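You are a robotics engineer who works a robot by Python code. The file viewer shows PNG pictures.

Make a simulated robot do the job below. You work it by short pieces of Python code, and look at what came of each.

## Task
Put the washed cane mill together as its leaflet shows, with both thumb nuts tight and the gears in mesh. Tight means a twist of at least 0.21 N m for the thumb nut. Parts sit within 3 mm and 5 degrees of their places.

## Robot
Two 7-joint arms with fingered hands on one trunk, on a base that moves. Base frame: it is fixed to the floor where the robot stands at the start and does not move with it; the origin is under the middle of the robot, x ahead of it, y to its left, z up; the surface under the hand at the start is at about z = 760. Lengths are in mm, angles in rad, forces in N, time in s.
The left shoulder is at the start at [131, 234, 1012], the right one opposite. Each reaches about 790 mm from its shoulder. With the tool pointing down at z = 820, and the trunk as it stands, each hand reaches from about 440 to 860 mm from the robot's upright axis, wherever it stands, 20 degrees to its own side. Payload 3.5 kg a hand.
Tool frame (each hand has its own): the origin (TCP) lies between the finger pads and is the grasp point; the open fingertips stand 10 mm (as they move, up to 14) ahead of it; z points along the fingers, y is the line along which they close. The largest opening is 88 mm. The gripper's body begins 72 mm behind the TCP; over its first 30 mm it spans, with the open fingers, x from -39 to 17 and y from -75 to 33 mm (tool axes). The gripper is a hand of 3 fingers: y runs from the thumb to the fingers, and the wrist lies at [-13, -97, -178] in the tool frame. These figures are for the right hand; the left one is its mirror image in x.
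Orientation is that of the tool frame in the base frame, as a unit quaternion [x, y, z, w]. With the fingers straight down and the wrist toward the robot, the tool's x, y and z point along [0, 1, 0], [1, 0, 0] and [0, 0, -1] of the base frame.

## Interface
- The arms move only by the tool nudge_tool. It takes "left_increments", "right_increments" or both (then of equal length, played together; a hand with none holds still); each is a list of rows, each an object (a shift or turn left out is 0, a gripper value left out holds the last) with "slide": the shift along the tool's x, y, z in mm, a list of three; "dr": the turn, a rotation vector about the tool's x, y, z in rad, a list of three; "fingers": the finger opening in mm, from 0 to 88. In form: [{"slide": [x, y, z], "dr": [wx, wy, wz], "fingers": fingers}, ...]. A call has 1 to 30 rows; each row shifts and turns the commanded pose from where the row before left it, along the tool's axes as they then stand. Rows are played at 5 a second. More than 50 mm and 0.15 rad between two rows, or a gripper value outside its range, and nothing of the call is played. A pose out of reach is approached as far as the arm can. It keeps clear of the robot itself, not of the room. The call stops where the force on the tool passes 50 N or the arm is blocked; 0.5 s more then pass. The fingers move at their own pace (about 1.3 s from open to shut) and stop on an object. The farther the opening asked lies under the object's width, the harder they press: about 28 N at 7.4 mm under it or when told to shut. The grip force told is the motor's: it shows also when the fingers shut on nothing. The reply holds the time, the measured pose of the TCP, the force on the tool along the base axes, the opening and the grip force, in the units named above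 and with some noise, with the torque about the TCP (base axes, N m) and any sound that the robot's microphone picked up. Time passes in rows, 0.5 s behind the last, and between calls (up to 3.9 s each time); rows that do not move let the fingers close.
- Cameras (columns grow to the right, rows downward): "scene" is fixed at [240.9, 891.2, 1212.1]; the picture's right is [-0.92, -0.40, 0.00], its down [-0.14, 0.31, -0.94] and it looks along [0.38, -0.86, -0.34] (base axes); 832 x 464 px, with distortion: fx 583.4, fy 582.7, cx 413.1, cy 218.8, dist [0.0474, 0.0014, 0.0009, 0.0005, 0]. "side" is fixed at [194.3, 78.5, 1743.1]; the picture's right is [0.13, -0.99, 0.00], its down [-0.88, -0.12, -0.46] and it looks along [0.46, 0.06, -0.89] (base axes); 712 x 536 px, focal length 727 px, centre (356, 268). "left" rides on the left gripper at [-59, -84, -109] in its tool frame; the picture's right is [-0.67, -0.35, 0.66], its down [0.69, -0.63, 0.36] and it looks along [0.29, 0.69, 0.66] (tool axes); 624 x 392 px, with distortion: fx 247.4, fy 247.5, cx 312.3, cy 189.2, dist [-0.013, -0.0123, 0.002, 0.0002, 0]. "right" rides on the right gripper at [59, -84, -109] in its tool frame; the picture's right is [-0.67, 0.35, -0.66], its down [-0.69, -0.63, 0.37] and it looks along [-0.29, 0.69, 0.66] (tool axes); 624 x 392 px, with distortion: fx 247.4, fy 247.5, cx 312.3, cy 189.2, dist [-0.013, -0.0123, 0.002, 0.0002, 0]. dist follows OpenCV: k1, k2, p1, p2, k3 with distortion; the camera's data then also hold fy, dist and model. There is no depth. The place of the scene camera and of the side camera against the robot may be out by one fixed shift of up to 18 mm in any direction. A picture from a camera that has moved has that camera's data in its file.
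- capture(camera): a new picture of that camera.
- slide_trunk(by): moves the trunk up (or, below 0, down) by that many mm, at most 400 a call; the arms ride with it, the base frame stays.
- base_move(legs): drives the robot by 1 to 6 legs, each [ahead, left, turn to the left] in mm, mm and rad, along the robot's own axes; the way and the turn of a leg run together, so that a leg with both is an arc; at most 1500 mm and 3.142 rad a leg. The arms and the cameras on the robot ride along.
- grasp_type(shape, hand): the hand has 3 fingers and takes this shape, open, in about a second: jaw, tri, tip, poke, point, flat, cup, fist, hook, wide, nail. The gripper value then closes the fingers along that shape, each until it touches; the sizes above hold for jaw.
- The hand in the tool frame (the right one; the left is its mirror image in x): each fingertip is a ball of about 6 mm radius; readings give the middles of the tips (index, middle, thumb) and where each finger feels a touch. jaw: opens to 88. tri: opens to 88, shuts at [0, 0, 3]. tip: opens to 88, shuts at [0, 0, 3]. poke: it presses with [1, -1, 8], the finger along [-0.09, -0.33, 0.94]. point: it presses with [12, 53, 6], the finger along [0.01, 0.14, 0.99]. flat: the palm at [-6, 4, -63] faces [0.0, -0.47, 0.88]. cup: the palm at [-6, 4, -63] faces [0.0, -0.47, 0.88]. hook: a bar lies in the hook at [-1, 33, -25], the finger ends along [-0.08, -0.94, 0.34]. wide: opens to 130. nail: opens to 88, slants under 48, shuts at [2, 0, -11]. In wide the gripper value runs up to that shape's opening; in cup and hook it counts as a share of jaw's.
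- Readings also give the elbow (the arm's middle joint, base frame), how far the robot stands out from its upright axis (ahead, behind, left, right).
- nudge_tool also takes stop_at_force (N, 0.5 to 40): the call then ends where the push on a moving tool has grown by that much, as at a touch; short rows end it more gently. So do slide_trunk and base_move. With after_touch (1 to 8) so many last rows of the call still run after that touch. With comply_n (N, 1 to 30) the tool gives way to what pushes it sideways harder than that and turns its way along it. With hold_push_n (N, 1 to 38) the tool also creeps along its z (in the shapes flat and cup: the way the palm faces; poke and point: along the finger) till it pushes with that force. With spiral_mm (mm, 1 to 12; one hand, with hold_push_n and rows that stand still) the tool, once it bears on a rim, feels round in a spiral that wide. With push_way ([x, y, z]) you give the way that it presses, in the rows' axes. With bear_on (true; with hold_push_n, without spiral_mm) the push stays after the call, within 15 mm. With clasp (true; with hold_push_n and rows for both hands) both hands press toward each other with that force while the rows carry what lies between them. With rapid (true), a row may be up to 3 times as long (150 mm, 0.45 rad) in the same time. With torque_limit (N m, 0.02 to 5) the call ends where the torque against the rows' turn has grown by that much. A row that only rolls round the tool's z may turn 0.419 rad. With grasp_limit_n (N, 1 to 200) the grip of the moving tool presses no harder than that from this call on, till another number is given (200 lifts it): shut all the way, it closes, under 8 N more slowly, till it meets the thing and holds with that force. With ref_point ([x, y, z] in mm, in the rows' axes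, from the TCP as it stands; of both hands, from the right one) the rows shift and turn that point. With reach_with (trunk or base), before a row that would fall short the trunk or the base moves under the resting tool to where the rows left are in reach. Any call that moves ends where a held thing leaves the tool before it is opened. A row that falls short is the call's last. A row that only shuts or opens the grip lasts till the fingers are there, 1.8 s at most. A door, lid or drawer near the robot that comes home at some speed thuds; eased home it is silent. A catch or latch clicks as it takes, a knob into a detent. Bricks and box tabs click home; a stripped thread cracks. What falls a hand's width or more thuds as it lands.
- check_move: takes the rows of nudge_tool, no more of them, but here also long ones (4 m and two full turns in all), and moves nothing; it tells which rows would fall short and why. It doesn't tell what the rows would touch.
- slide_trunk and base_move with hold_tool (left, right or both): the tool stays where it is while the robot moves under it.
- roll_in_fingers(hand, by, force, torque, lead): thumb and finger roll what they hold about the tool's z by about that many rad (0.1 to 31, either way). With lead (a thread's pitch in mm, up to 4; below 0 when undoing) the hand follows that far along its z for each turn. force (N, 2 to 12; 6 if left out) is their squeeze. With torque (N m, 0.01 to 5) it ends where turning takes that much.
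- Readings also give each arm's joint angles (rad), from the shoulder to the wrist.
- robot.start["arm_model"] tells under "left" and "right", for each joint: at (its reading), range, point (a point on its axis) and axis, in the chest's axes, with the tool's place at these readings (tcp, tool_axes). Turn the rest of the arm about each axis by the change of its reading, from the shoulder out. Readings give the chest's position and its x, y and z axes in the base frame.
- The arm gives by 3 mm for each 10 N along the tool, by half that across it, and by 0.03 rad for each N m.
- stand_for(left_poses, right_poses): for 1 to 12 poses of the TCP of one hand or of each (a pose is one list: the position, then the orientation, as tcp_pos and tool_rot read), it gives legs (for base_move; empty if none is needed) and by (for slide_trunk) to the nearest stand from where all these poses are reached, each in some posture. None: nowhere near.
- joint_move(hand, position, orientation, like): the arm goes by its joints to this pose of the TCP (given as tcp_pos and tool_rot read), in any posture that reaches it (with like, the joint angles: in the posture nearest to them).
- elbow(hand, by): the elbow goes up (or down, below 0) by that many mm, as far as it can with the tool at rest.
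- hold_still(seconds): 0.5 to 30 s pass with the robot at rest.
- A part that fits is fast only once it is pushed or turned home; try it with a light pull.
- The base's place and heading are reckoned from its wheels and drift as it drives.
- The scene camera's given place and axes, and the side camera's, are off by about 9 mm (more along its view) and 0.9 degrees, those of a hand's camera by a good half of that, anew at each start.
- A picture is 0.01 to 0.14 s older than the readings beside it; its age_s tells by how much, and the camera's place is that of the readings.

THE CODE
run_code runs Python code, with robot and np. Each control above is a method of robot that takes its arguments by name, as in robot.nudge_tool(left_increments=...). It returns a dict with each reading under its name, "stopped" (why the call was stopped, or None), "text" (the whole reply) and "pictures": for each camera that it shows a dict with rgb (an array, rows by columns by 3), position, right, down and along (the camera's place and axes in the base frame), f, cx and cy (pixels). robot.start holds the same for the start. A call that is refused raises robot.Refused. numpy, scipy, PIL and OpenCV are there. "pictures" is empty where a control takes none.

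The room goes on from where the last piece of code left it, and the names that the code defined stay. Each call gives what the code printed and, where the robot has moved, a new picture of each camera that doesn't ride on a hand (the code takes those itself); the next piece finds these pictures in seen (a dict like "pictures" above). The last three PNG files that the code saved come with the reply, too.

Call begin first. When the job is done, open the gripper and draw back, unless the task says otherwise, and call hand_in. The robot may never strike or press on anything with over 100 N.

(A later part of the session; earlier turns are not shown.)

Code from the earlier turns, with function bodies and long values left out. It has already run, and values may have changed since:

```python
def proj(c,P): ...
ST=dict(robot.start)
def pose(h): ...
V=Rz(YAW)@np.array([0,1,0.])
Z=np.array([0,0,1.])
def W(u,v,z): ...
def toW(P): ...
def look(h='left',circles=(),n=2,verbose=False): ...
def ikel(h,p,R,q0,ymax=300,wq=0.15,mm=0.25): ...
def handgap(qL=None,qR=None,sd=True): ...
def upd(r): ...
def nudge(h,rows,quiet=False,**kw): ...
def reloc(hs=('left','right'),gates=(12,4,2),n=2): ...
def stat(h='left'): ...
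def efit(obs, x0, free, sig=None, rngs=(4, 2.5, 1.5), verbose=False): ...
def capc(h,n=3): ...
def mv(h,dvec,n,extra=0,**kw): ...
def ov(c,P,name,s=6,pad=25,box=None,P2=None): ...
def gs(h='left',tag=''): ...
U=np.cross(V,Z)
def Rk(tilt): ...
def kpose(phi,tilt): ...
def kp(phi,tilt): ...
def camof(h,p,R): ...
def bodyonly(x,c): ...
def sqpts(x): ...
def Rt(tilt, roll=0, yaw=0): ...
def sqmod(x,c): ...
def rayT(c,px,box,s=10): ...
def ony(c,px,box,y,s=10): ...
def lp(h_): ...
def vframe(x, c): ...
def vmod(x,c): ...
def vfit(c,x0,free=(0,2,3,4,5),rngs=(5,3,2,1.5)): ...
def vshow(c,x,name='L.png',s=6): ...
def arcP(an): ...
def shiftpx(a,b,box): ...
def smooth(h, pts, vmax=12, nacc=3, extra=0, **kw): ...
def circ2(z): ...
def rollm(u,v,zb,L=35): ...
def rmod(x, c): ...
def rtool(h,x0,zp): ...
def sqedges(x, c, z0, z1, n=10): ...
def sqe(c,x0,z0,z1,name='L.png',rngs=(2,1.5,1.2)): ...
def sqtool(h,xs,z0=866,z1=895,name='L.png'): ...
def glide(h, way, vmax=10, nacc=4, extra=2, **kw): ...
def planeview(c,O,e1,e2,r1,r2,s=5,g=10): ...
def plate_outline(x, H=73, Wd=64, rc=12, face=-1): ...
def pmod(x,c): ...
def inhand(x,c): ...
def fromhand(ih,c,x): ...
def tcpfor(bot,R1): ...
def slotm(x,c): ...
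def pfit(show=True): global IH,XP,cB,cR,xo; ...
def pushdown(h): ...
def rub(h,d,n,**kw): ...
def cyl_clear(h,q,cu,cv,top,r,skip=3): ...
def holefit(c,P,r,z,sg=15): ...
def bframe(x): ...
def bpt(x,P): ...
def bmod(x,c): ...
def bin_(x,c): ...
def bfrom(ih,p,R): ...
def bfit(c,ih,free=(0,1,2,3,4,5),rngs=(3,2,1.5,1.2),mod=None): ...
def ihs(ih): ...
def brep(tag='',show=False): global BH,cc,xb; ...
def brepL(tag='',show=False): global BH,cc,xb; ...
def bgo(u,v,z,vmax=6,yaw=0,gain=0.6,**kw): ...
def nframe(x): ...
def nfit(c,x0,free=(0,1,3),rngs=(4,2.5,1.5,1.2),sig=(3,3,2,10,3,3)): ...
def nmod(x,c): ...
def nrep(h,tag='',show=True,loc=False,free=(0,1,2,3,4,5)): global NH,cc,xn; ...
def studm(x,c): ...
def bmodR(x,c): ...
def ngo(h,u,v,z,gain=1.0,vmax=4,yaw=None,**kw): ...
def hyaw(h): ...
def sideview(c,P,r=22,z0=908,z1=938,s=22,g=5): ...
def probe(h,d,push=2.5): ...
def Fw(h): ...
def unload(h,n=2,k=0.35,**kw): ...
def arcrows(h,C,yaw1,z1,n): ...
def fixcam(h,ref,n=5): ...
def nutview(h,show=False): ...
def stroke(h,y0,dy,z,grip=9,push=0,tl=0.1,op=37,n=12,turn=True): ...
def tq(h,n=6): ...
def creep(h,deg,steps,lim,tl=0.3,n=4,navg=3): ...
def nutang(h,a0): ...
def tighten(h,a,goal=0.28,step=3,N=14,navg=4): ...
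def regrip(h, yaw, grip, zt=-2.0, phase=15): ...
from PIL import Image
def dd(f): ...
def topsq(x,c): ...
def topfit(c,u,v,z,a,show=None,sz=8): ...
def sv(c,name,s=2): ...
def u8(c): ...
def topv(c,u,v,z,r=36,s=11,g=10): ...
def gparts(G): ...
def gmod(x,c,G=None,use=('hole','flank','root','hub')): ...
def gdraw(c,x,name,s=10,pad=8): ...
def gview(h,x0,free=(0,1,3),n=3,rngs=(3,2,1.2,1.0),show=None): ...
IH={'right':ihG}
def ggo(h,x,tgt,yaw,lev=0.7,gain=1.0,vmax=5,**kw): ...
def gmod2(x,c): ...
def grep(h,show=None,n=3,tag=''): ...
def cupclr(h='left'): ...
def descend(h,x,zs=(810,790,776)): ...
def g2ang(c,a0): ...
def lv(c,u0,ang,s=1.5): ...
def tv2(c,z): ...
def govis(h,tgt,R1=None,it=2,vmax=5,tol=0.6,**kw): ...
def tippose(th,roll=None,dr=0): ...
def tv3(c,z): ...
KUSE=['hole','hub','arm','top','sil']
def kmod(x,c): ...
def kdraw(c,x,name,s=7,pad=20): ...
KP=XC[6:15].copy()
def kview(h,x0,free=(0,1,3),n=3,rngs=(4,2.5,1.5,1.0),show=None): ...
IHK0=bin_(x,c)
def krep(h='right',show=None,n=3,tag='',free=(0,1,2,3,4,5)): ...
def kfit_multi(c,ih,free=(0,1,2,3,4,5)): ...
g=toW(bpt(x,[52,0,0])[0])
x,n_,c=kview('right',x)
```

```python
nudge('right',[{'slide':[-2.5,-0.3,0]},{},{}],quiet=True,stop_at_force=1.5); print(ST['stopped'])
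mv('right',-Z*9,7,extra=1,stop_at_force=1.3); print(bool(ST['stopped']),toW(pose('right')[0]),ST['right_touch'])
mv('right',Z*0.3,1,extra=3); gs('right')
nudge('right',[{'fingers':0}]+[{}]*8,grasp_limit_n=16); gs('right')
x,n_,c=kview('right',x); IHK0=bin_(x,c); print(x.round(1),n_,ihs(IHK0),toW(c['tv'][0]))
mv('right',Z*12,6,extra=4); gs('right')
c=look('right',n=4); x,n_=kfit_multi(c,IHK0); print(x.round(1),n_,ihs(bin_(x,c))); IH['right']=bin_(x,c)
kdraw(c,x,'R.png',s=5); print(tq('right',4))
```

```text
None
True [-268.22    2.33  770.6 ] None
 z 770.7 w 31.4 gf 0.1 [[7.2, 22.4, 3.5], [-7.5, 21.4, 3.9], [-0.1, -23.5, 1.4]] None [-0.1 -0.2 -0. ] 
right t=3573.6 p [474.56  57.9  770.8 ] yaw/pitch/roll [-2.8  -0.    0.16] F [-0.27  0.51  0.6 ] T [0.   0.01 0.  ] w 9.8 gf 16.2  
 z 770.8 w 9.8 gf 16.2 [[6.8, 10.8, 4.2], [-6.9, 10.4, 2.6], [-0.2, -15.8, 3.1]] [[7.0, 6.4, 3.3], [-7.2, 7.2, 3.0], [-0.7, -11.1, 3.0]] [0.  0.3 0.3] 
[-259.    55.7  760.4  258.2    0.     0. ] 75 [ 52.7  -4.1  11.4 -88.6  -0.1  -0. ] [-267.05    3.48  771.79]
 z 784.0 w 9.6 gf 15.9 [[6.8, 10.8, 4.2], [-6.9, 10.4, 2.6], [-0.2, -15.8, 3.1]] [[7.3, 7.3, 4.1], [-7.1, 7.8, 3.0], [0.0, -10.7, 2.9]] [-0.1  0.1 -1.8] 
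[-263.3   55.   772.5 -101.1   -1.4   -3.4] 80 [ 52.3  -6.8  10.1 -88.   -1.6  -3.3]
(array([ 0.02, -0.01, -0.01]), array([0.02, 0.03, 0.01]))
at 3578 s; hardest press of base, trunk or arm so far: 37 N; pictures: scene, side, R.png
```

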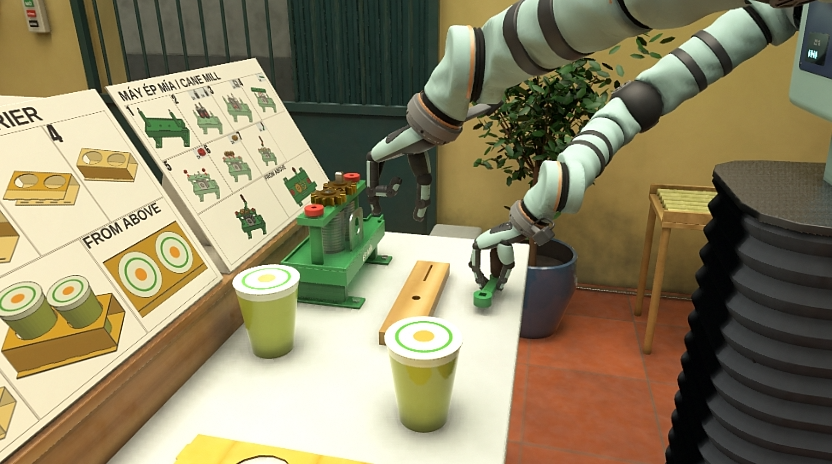

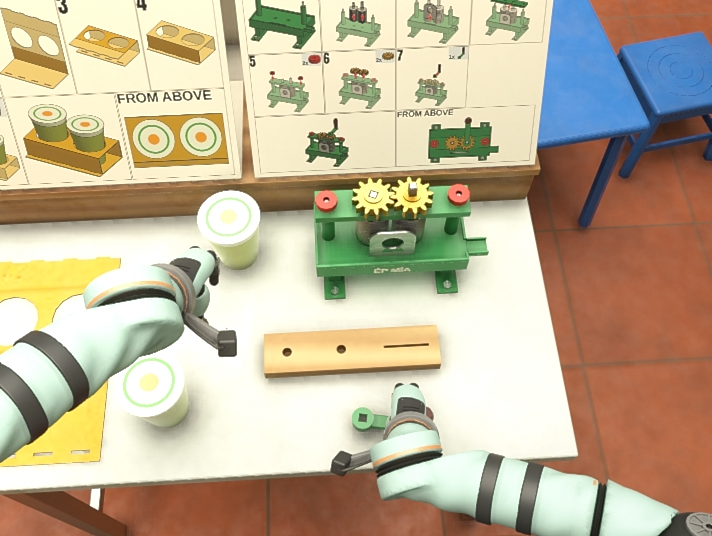

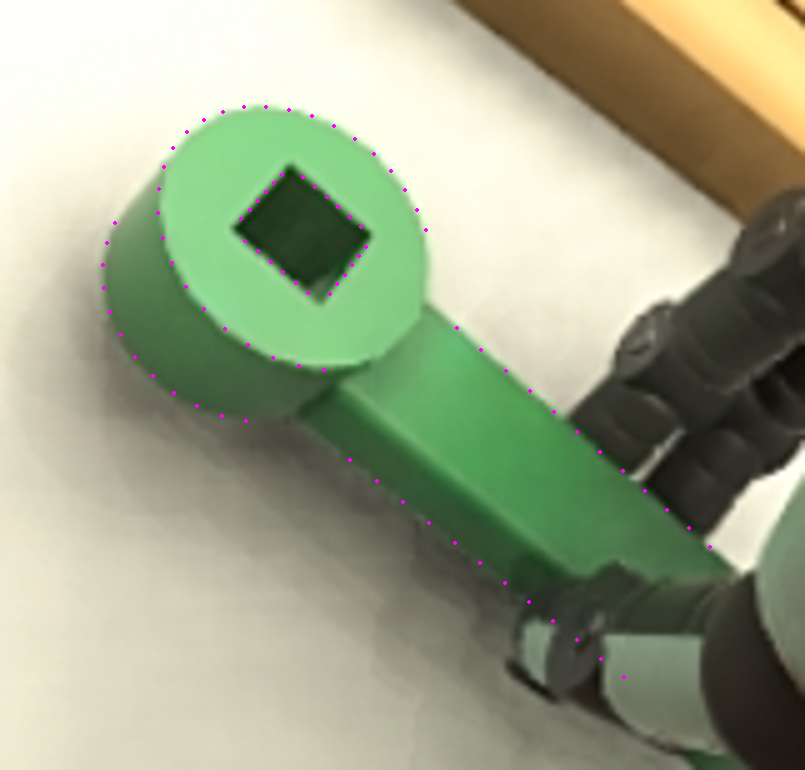

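```python
glide('right',[(W(-266,-10,880),Rt(0,0,-10)),(W(-255,-70,978),Rt(0,0,-2))],vmax=10,nacc=5); print(ST['stopped']); gs('right')
glide('left',[(W(-230,210,990),Rt(0,0,-10))],vmax=10); print(ST['stopped'])
c=look('right',n=3); x,n_=kfit_multi(c,IH['right']); print(x.round(1),n_,ihs(bin_(x,c)))
upd(robot.base_move(legs=[[140,0,0]])); print(ST['stopped'],ST['robot x, y, heading'])
reloc(); upd(robot.hold_still(seconds=1)); gs('right')
stat('left'); stat('right'); print(toW(pose('left')[0]),toW(pose('right')[0]))
c=look('right',n=3); x,n_=kfit_multi(c,IH['right']); print(x.round(1),n_,ihs(bin_(x,c))); sv(c,'R.png')
```

```text
None
 z 977.4 w 10.3 gf 16.6 [[8.2, 9.9, 3.7], [-8.1, 11.5, 3.5], [0.0, -15.2, 2.3]] [[8.4, 6.4, 3.8], [-7.9, 7.1, 2.7], [-0.1, -10.9, 1.8]] [-0.1 -0.1 -1.8] 
None
[-260.5  -16.3  969.2  -90.1   -0.8   -3.9] 84 [ 52.5  -7.2   8.8 -88.3  -0.7  -3.6]
None [126.2, -37.04, 0.17836]
reloc [-2.86 -1.4  -0.03] [129, 64] med 0.3
base uv [-631.  -29.] hd -0.2
 z 977.4 w 8.4 gf 15.9 [[8.2, 9.9, 3.7], [-6.7, 11.7, 3.0], [1.2, -15.9, 2.5]] [[7.8, 7.4, 4.1], [-6.5, 6.4, 3.3], [1.3, -10.8, 2.5]] [-0.   0.2 -1.9] 
left B [540.3 238.4 988.5] q [ 1.5   1.23 -1.65  1.85  1.24 -0.89  1.33] elb [ 256.  456. 1278.] clr (np.float64(104.15755414890447), 'leaflets') w 43.8 
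right B [518.5 -40.  977.4] q [ 1.08  0.52 -0.97  1.75  1.16 -1.93  1.87] elb [ 311. -313. 1109.] clr (np.float64(86.1720471982009), 'lshaft') w 8.4 
[-90.29 208.03 988.5 ] [-112.79  -70.28  977.4 ]
[-117.   -16.1  967.4  -90.6   -1.    -3.4] 74 [ 53.2  -5.7  10.5 -88.7  -1.   -3.2]
at 3589 s; hardest press of base, trunk or arm so far: 37 N; pictures: scene, side, R.png
```

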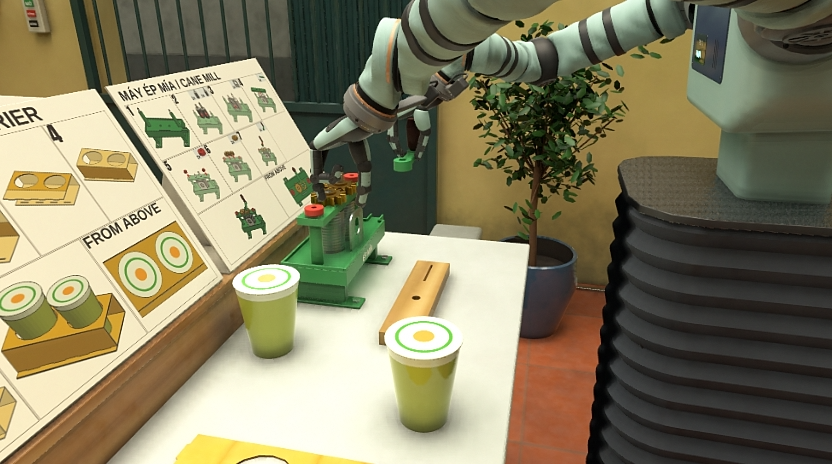

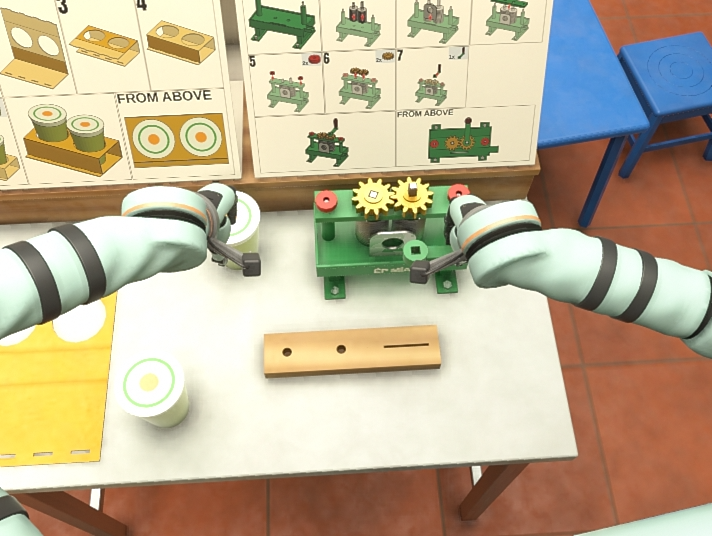

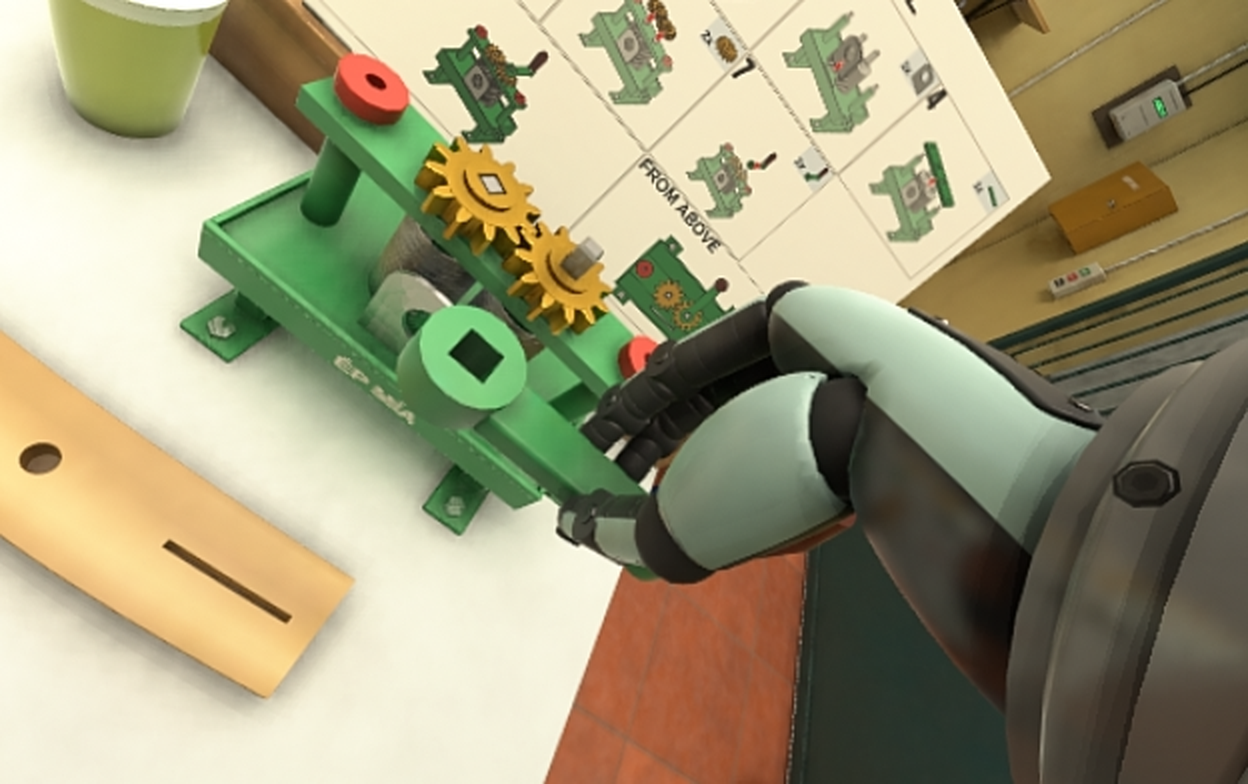

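```python
IH['right']=bin_(x,c)
def kgo(h,x,tgt,yaw,lev=0.5,gain=1.0,vmax=5,**kw):
    O,Rm=bframe(x)
    Rd=bframe([0,0,0,yaw,x[4]*(1-lev),x[5]*(1-lev)])[1]
    dR=Rd@Rm.T; p,R=pose(h)
    glide(h,[(O+gain*(W(*tgt)-O)+dR@(p-O),dR@R)],vmax=vmax,extra=3,**kw)
kgo('right',x,(-35,-26.5,966),-91,lev=0.5,vmax=8); print(ST['stopped'])
c=look('right',n=5); x,n_=kfit_multi(c,IH['right']); print(x.round(1),n_,ihs(bin_(x,c))); IH['right']=bin_(x,c)
b2,i2=topfit(c,0,-26,948.5,0); print(b2.round(2)); sv(c,'R.png')
qL=np.array(ST['left_joint angles']); qR=np.array(ST['right_joint angles'])
qR2,_,_=ikel('right',W(0,-79,945),Rt(0,0,-2),qR,ymax=460)
dd(camof)
for P_,R_ in (((-60,95,935),(44,0,-45)),((-70,75,935),(44,0,-35)),((-50,110,940),(40,0,-55)),((-80,50,925),(44,0,-25))):
    q,e,el=ikel('left',W(*P_),Rt(*R_),qL,ymax=480)
    cc=camof('left',W(*P_),Rt(*R_))
    print(P_,R_,q.round(2),e,toW(np.array(cc['position'])).round(0),proj(cc,np.array([W(0,-26.5,950),W(0,-107,990)])).round(0).tolist(),round(handgap(q,qR,sd=False)),round(handgap(q,qR2,sd=False)),min(cyl_clear('left',q,-223,324,872,45,skip=0)))
```

```text
None
[-35.2 -28.5 965.4 -92.5  -2.9  -2.2] 83 [ 51.8  -5.5  10.7 -90.1  -3.2  -3.6]
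[ -0.7  -27.37  10.01  16.24]
camof : corr + NULL TN0 h binary_subscr M0 h binary_subscr None None build_slice 0 build_tuple binary_subscr M0 h binary_subscr None None build_slice 1 build_tuple binary_subscr M0 h binary_subscr None None build_slice 2 build_tuple binary_subscr ('position', 'right', 'down', 'along') build_const_key_map XM h binary_subscr ()2 =>n; p, R n 'position' binary_subscr @ + camR + NULL n ()1 R .T @ build_tuple return_value

Traceback (most recent call last):
  File "code546", line 16, in <module>
    print(P_,R_,q.round(2),e,toW(np.array(cc['position'])).round(0),proj(cc,np.array([W(0,-26.5,950),W(0,-107,990)])).round(0).tolist(),round(handgap(q,qR,sd=False)),round(handgap(q,qR2,sd=False)),min(cyl_clear('left',q,-223,324,872,45,skip=0)))
                                          ~~^^^^^^^^^^^^
TypeError: tuple indices must be integers or slices, not str
at 3593 s; hardest press of base, trunk or arm so far: 37 N; pictures: scene, side, R.png
```

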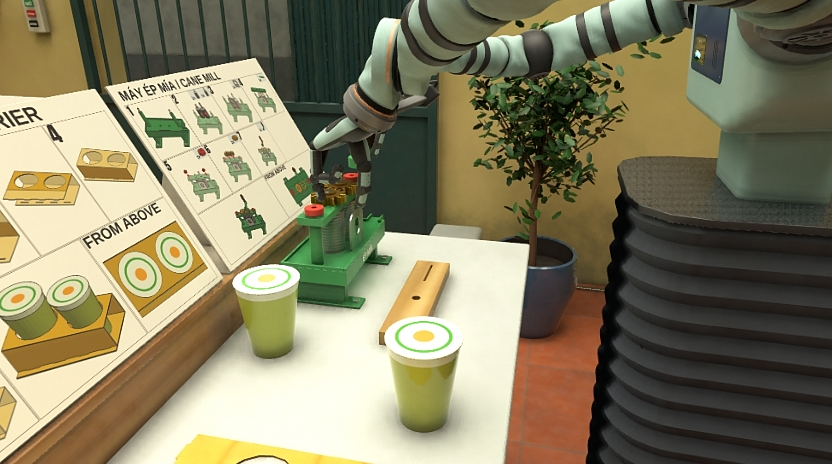

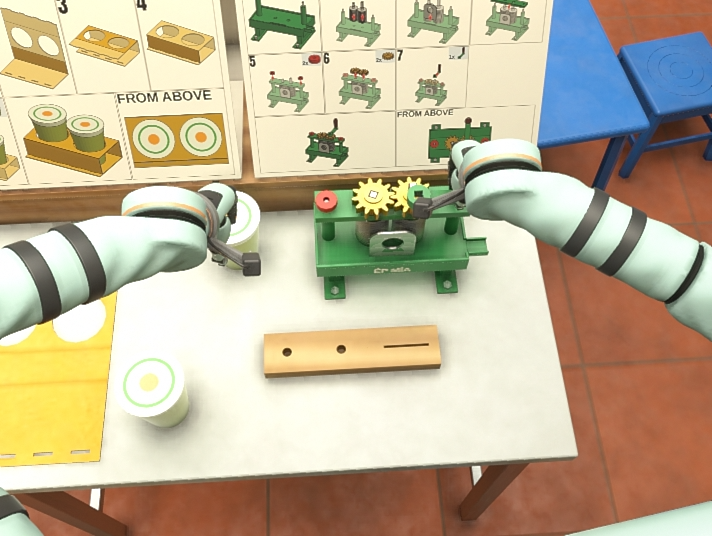

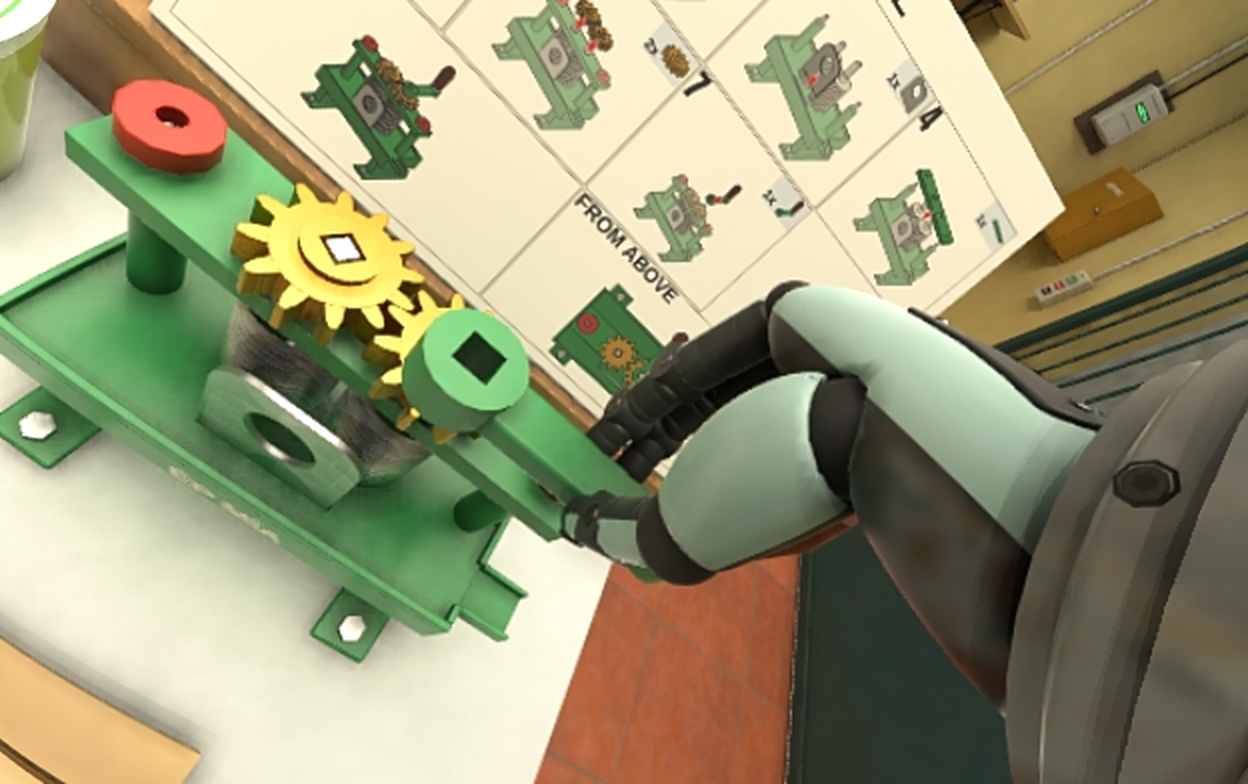

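```python
cl=capc('left',1)
def camd(h,p,R,ref):
    pos,Rc=camof(h,p,R); d=dict(ref); d['position']=pos; d['right'],d['down'],d['along']=Rc[0],Rc[1],Rc[2]; return d
for P_,R_ in (((-60,95,935),(44,0,-45)),((-70,75,935),(44,0,-35)),((-50,110,940),(40,0,-55)),((-80,50,925),(44,0,-25)),((-70,75,945),(40,0,-40))):
    q,e,el=ikel('left',W(*P_),Rt(*R_),qL,ymax=480)
    cc=camd('left',W(*P_),Rt(*R_),cl)
    print(P_,R_,q.round(2),e,toW(np.array(cc['position'])).round(0),proj(cc,np.array([W(0,-26.5,950),W(0,-107,990)])).round(0).tolist(),round(handgap(q,qR,sd=False)),round(handgap(q,qR2,sd=False)),min(cyl_clear('left',q,-223,324,872,45,skip=0)))
```

```text
(-60, 95, 935) (44, 0, -45) [ 0.69  0.86 -0.94  1.53  0.2   0.11  0.78] 0.0 [-200.  152.  959.] [[360.0, 154.0], [371.0, 95.0]] 115 86 77
(-70, 75, 935) (44, 0, -35) [ 0.7   0.85 -1.02  1.68 -0.62 -0.34  1.85] 0.0 [-218.  107.  959.] [[360.0, 156.0], [377.0, 85.0]] 96 67 92
(-50, 110, 940) (40, 0, -55) [ 1.05  0.97 -1.41  1.37  0.39  0.44  0.68] 0.0 [-177.  188.  973.] [[353.0, 155.0], [356.0, 102.0]] 126 97 94
(-80, 50, 925) (44, 0, -25) [ 0.94  0.83 -1.42  1.75 -0.44 -0.9   2.2 ] 0.0 [-231.   55.  949.] [[346.0, 155.0], [371.0, 74.0]] 84 53 114
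(-70, 75, 945) (40, 0, -40) [ 0.72  0.87 -0.97  1.68 -0.05 -0.2   1.22] 0.0 [-213.  118.  978.] [[354.0, 164.0], [366.0, 95.0]] 90 60 108
at 3593 s; hardest press of base, trunk or arm so far: 37 N; pictures: none, as the robot has not moved
```

```python
nudge('left',[{'fingers':20}],quiet=True)
glide('left',[(W(-90,140,965),Rt(22,0,-18)),(W(-75,70,932),Rt(44,0,-25))],vmax=10); print(ST['stopped']); stat('left'); print(handgap(sd=False))
def k2(x0,show=True,n=4,free=(0,1,2,3,4,5),tag=''):
    cr=look('right',n=n); cl=look('left',n=n)
    x0=bfrom(IH['right'],*cr['tv']) if x0 is None else x0
    def mR(x,c):
        KUSE[:]=['hole','hub','arm']; return kmod(x,c)
    def mL(x,c): return kside(x,c)
    x,E=efit([(cr,mR),(cl,mL)],x0,list(free),sig=[3,3,3,3,4,4],rngs=(3,2,1.5,1.0))
    IH['right']=bin_(x,cr)
    print(tag,'hub',x[:3].round(1),'ang',x[3:6].round(1),'ih',ihs(IH['right']),[len(e) for e in E],'F',Fw('right').round(1))
    if show:
        ov(cl,np.vstack([m[0] for m in mL(x,cl)]),'L.png',s=9,pad=35)
        ov(cr,np.vstack([m[0] for m in mR(x,cr)]),'R.png',s=5,pad=30)
    return x,cr,cl
def kside(x,c):
    a,rh,th,hw,ta,L,st,rt,rf=KP
    O,Rm=bframe(x); im=c['rgb'].astype(float)
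    if 'kcam' not in c: c['kcam']=Rm.T@(np.array(c['position'])-O)
    cam=c['kcam']; out=[]; T=lambda P:O+np.array(P)@Rm.T
    a0=np.arctan2(cam[1],cam[0]); D=np.hypot(*cam[:2])
    an=a0+np.sign(cam[1])*np.arccos(rh/D)   # free-side silhouette of hub
    out.append((T([[rh*np.cos(an),rh*np.sin(an),z] for z in np.linspace(2,th-2,6)]),im,14))
    t=a0+np.radians(np.linspace(-50,50,9))
    out.append((T(np.c_[rh*np.cos(t+(np.pi if cam[2]<0 else 0)),rh*np.sin(t+(np.pi if cam[2]<0 else 0)),0*t]),im,14))
    out.append((T(np.c_[rh*np.cos(t+(np.pi if cam[2]>th else 0)),rh*np.sin(t+(np.pi if cam[2]>th else 0)),0*t+th]),im,14))
    d=cam[:2]-np.array([L,0]); D=np.hypot(*d); a0=np.arctan2(d[1],d[0])
    s=-np.sign(cam[1])
    zs=np.linspace(23,50,8); r=10.5+(rf-10.5)*(zs-19)/35; an=a0+s*np.arccos(r/D)
    out.append((T(np.c_[L+r*np.cos(an),r*np.sin(an),zs]),im,14))
    return out
x=bfrom(IH['right'],*look('right',n=2)['tv'])
kgo('right',x,(-0.2,-26.4,960),-91,lev=0.0,vmax=6); print(ST['stopped'])
x,cr,cl=k2(None); sv(cl,'S.png')
```

```text
None
left B [555.2 101.2 931.1] q [ 0.83  0.87 -1.26  1.79 -0.44 -0.79  2.04] elb [ 242.  424. 1094.] clr (np.float64(41.190469521448094), 'bridge') w 23.0 
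89.03967736497205
None
 hub [ -0.1 -24.8 958.7] ang [-87.7  -0.   -1.7] ih [ 52.5  -5.   12.6 -86.9  -0.3  -3.3] [73, 27] F [-0.1 -0.1 -2. ]
at 3602 s; hardest press of base, trunk or arm so far: 37 N; pictures: scene, side, L.png, R.png, S.png
```

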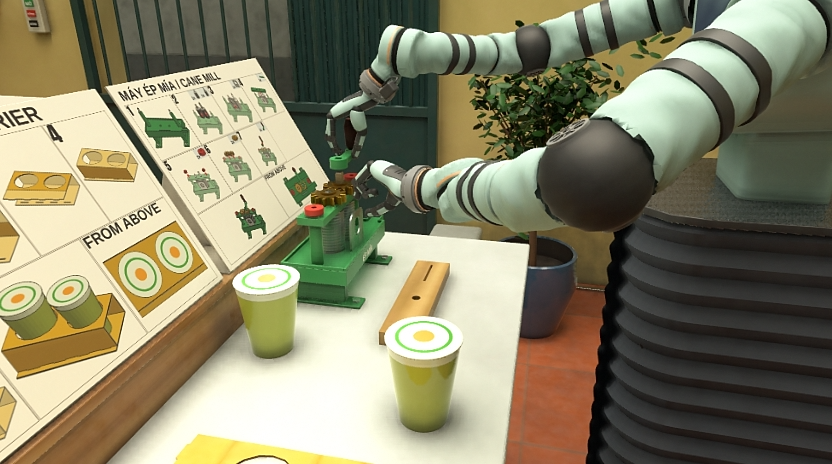

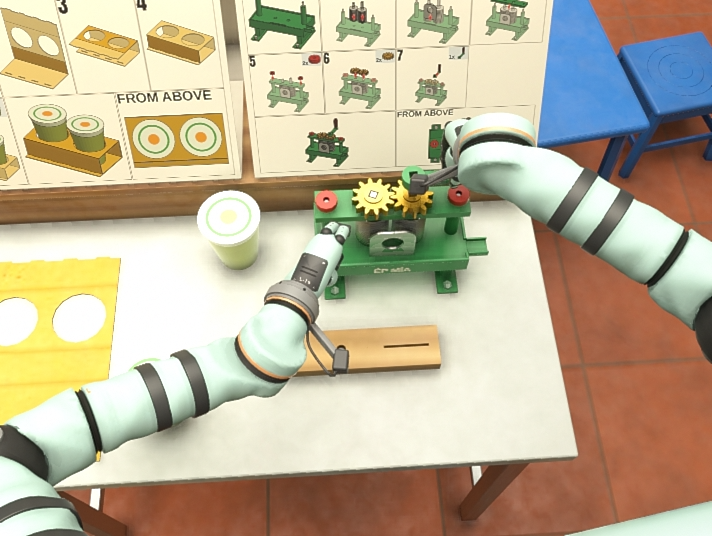

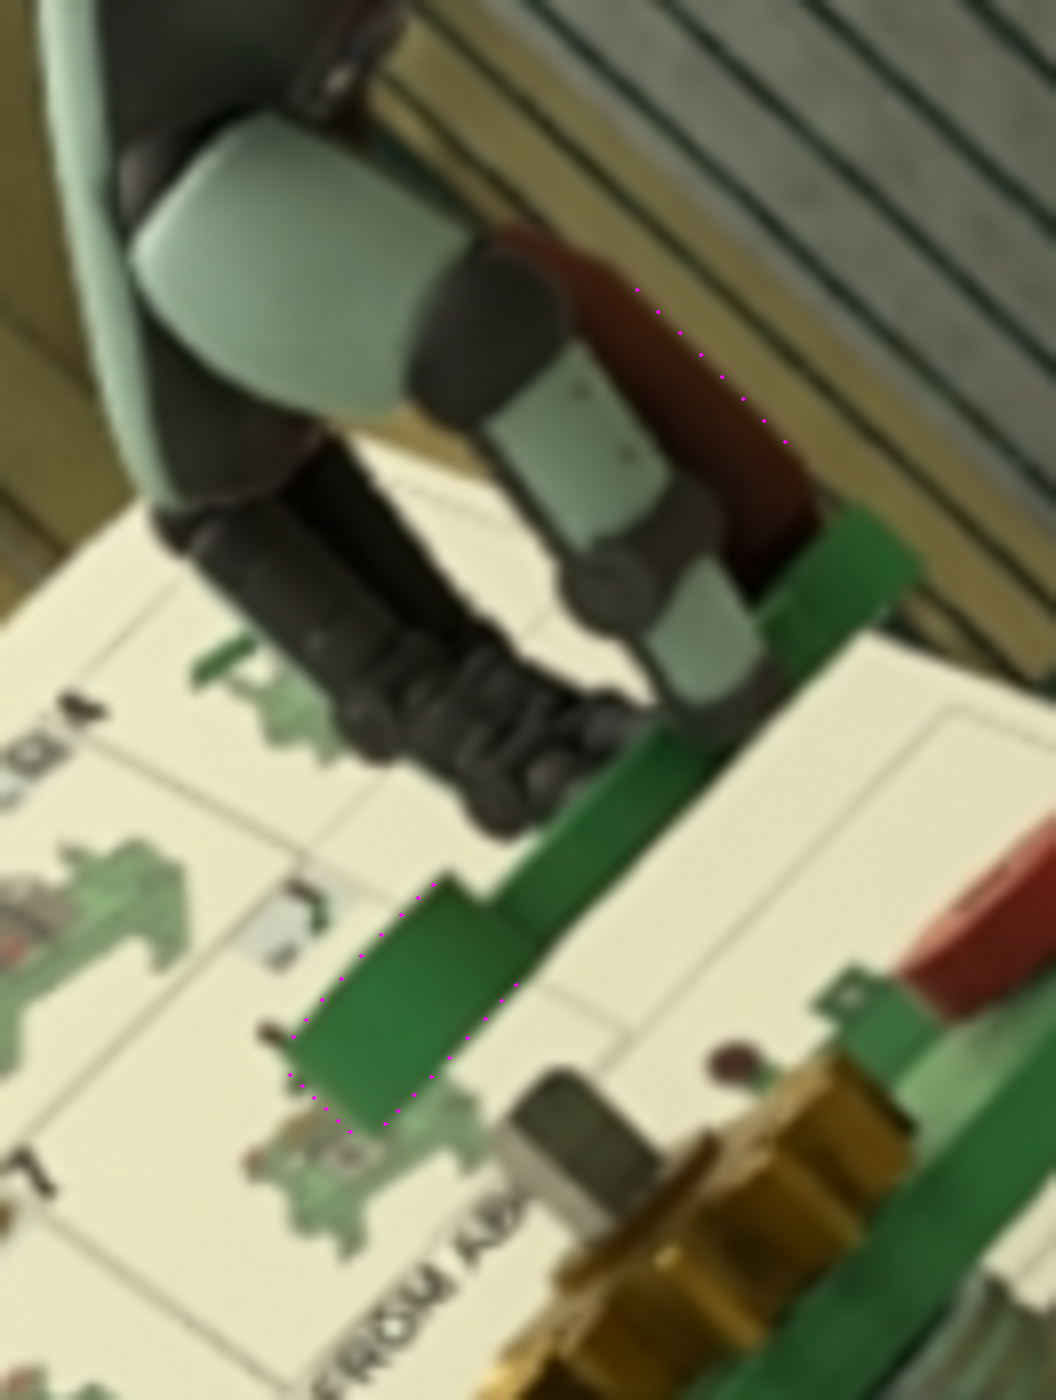

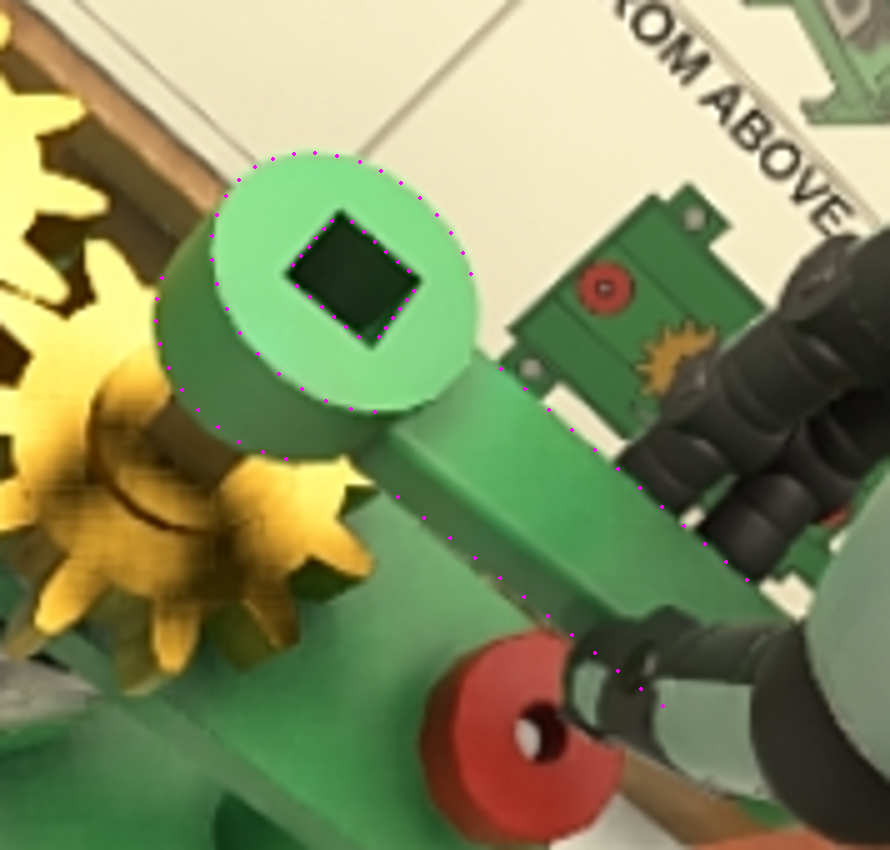

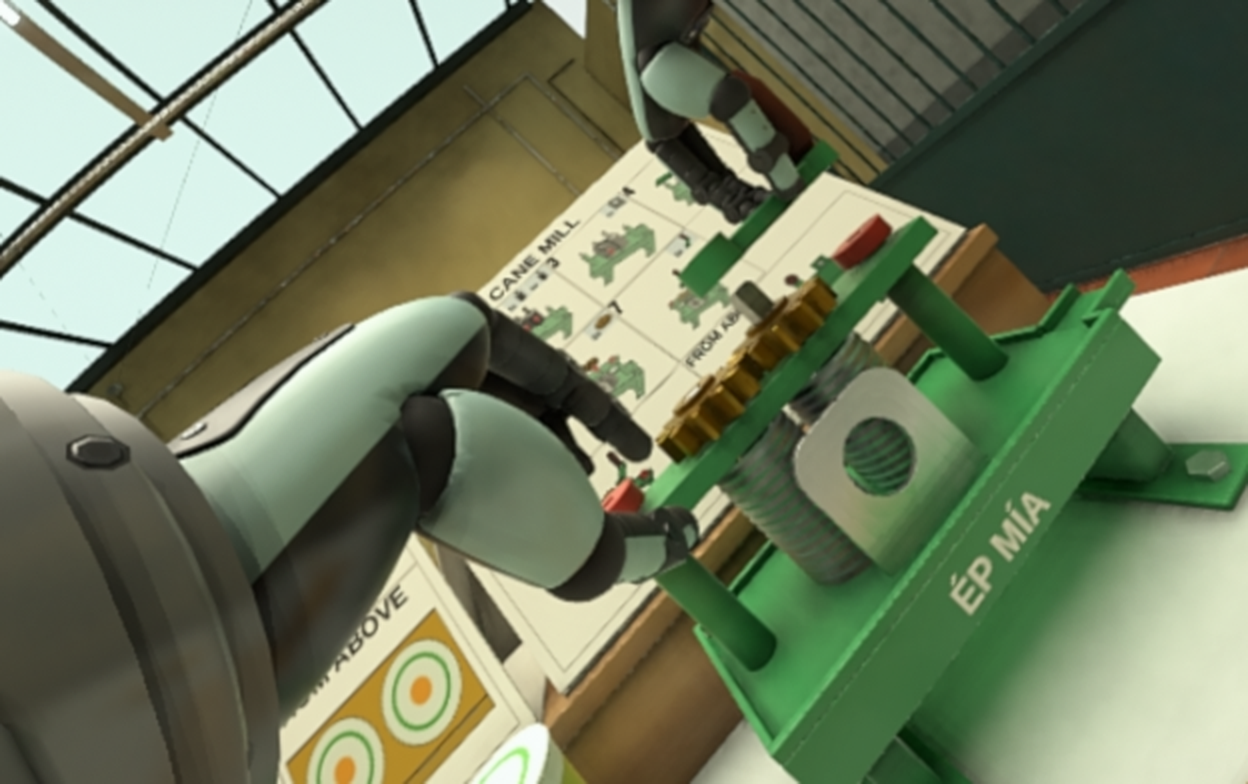

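```python
kgo('right',x,(-0.2,-26.4,953),-90,lev=0.5,vmax=3,stop_at_force=1.5); print(ST['stopped'])
x,cr,cl=k2(None,show=False)
def rectv(x,cr,cl):
    i1=planeview(u8(cr),W(0,-26.4,x[2]+KP[2]),-V,-U,(-20,20),(-20,20),s=15,g=5)
    i2=planeview(u8(cr),W(0,-26.4,x[2]+KP[4]-0.3),-V,-U,(10,50),(-20,20),s=15,g=5)
    d=W(0,-26.4,0)-np.array(cl['position']); d[2]=0; d/=np.linalg.norm(d); e1=np.cross(d,Z)
    i3=planeview(u8(cl),W(0,-26.4,0),e1,-Z,(-20,20),(-970,-930),s=15,g=5)
    Image.fromarray(np.hstack([i1,i2,i3])).save('R.png')
rectv(x,cr,cl)
```

```text
None
 hub [  1.8 -26.3 953.6] ang [-92.    0.5  -1.8] ih [ 53.   -2.4  13.3 -89.2  -0.1  -4.1] [74, 24] F [-0.2 -0.2 -2.1]
at 3604 s; hardest press of base, trunk or arm so far: 37 N; pictures: scene, side, R.png
```

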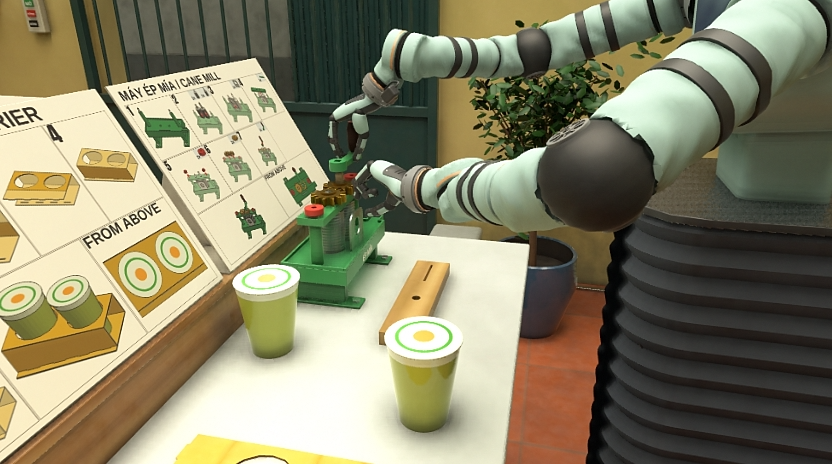

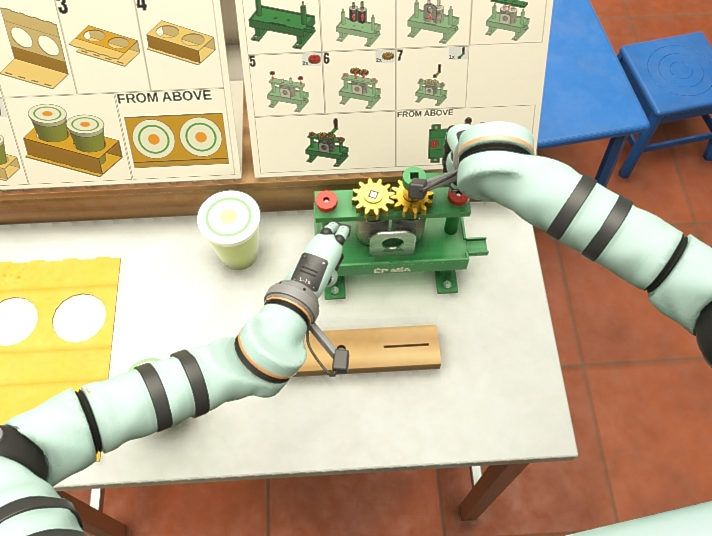

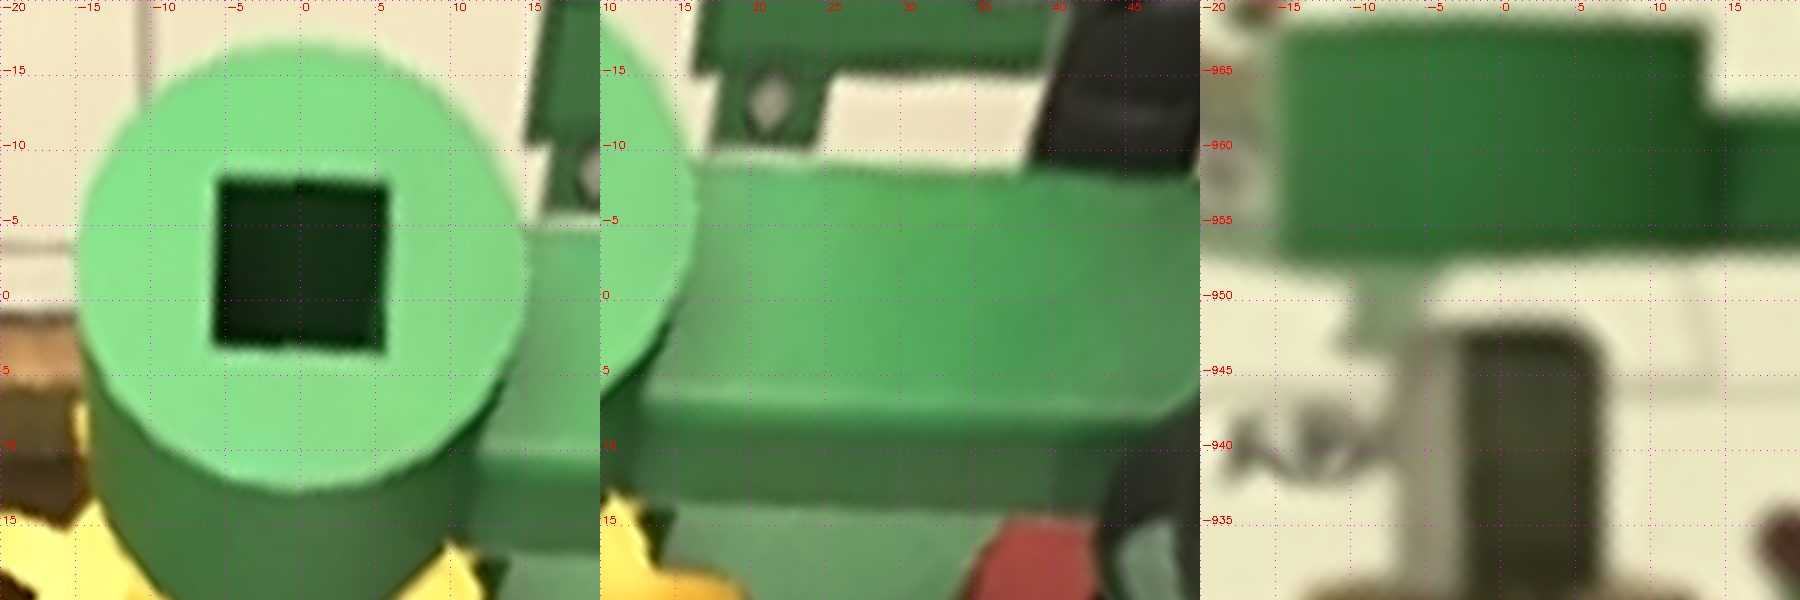

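```python
for k in range(3):
    e=np.array([-0.2-x[0],-26.4-x[1]])
    if np.abs(e).max()<0.7 and k>0: break
    mv('right',0.8*(e[0]*U+e[1]*V)-Z*(x[2]-951)*0.8,2,extra=3,stop_at_force=1.5)
    x,cr,cl=k2(None,show=False,n=3)
for k in range(4):
    F=Fw('right')
    mv('right',-Z*2.5+0.3*(F[0]*U+F[1]*V)*(np.hypot(F[0],F[1])>0.9),3,extra=2,stop_at_force=1.8)
    st=ST['stopped']
    x,cr,cl=k2(None,show=False,n=3,tag='stop' if st else '')
    if st or Fw('right')[2]>-0.8: break
rectv(x,cr,cl); gs('right')
```

```text
hub [ -0.3 -26.  950.9] ang [-91.3   0.3  -2.2] ih [ 52.7  -3.7  12.8 -88.4  -0.3  -4.6] [77, 24] F [ 0.1 -0.1 -1.8]
 hub [ -0.2 -26.3 949. ] ang [-91.    0.4  -1.6] ih [ 52.7  -3.5  12.9 -88.3  -0.2  -4. ] [73, 19] F [ 0.3 -0.5 -1.9]
stop hub [ -0.1 -26.3 947.7] ang [-90.9   0.4  -0.9] ih [ 52.8  -3.7  12.6 -88.1  -0.2  -3.3] [72, 13] F [ 0.7  0.7 -2.2]
 z 959.6 w 9.7 gf 16.2 [[8.2, 9.4, 3.3], [-7.3, 10.7, 3.6], [0.0, -13.8, 1.5]] [[7.3, 7.2, 3.4], [-8.5, 7.9, 4.6], [0.5, -10.3, 2.1]] [ 0.6  0.8 -2.2] stopped in row 5 (right hand): the force on the tool changed by as much as was asked; the commanded pose now lies on the row's line, as far along as the tool got
at 3609 s; hardest press of base, trunk or arm so far: 37 N; pictures: scene, side, R.png
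```

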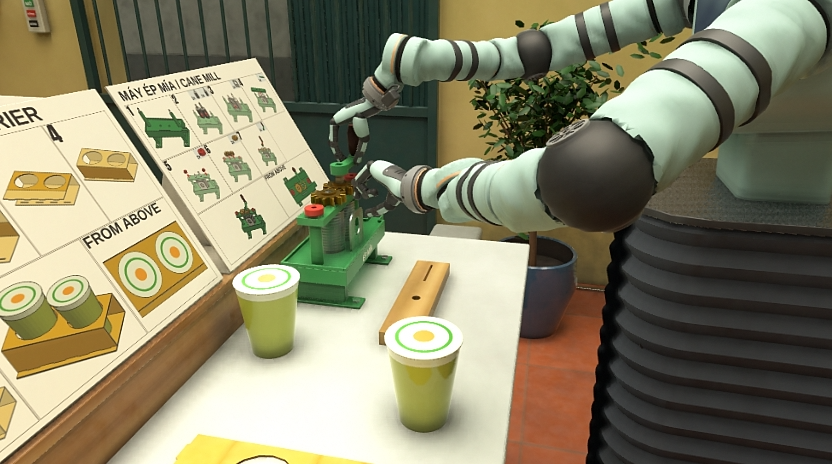

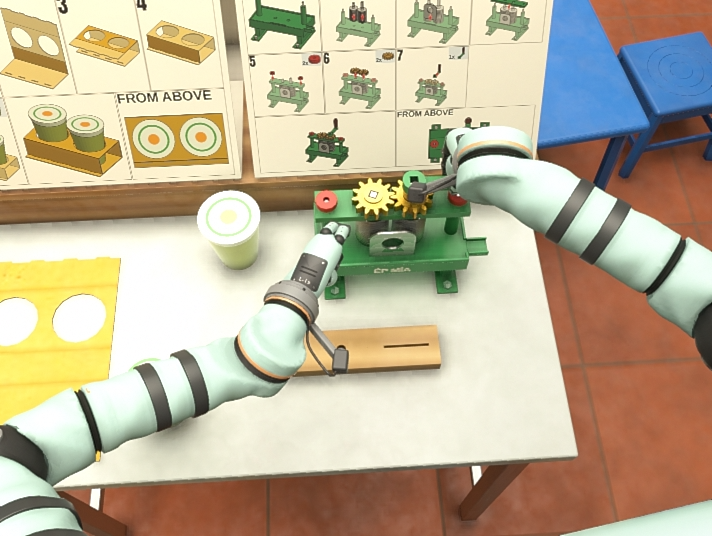

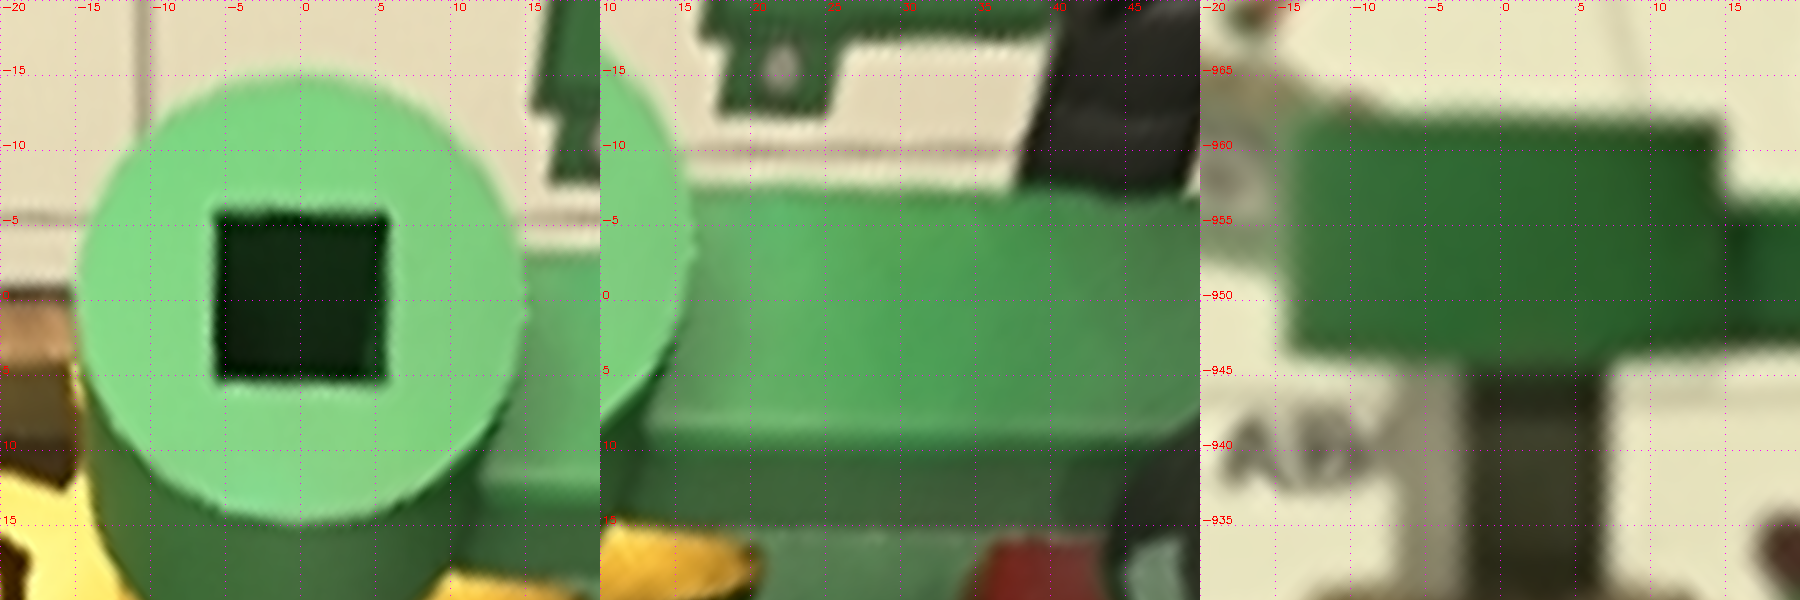

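```python
for k in range(8):
    upd(robot.hold_still(seconds=0.6))
    F=Fw('right')
    mv('right',-Z*2.5+0.3*(F[0]*U+F[1]*V)*(np.hypot(F[0],F[1])>0.9),3,extra=2,stop_at_force=2.5)
    st=ST['stopped']
    if st: upd(robot.hold_still(seconds=0.6))
    x,cr,cl=k2(None,show=False,n=3,tag='stop' if st else '')
    if st or Fw('right')[2]>-0.6 or abs(x[4])>3: break
rectv(x,cr,cl); gs('right')
```

```text
hub [ -0.1 -26.2 947.9] ang [-90.9   2.5  -0.7] ih [ 52.6  -4.   10.4 -88.1   1.9  -3.1] [73, 16] F [ 0.1  0.2 -1.1]
 hub [ -0.1 -26.2 944.6] ang [-92.5   2.1   0.2] ih [ 52.4  -3.3  10.4 -89.7   1.5  -2.2] [69, 22] F [ 0.7 -1.2 -1.7]
 hub [ -0.4 -27.2 942.5] ang [-93.2  -1.1   0.1] ih [ 52.   -4.4  11.  -90.5  -1.9  -2.3] [66, 22] F [ 0.1  0.1 -2. ]
 hub [  1.  -27.  938.9] ang [-94.2  -1.9   1.6] ih [ 51.5  -3.1  12.1 -91.3  -2.6  -0.7] [61, 32] F [-0.  -0.4 -1.5]
 hub [  1.4 -26.6 934.8] ang [-94.4  -2.2   2.4] ih [ 51.7  -2.8  13.8 -91.5  -2.9   0. ] [61, 30] F [-0.2 -0.  -1.9]
 hub [  1.3 -27.4 932.5] ang [-95.3  -3.8   2.2] ih [ 51.4  -2.7  14.2 -92.3  -4.5  -0.2] [57, 30] F [-0.4  0.9 -1.7]
 z 945.9 w 9.2 gf 16.3 [[7.0, 9.9, 4.8], [-7.8, 11.1, 2.7], [-0.1, -15.1, 2.5]] [[7.1, 6.7, 3.8], [-7.8, 6.9, 3.2], [0.2, -10.9, 3.8]] [-0.5  0.8 -1.7]
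at 3620 s; hardest press of base, trunk or arm so far: 37 N; pictures: scene, side, R.png
```

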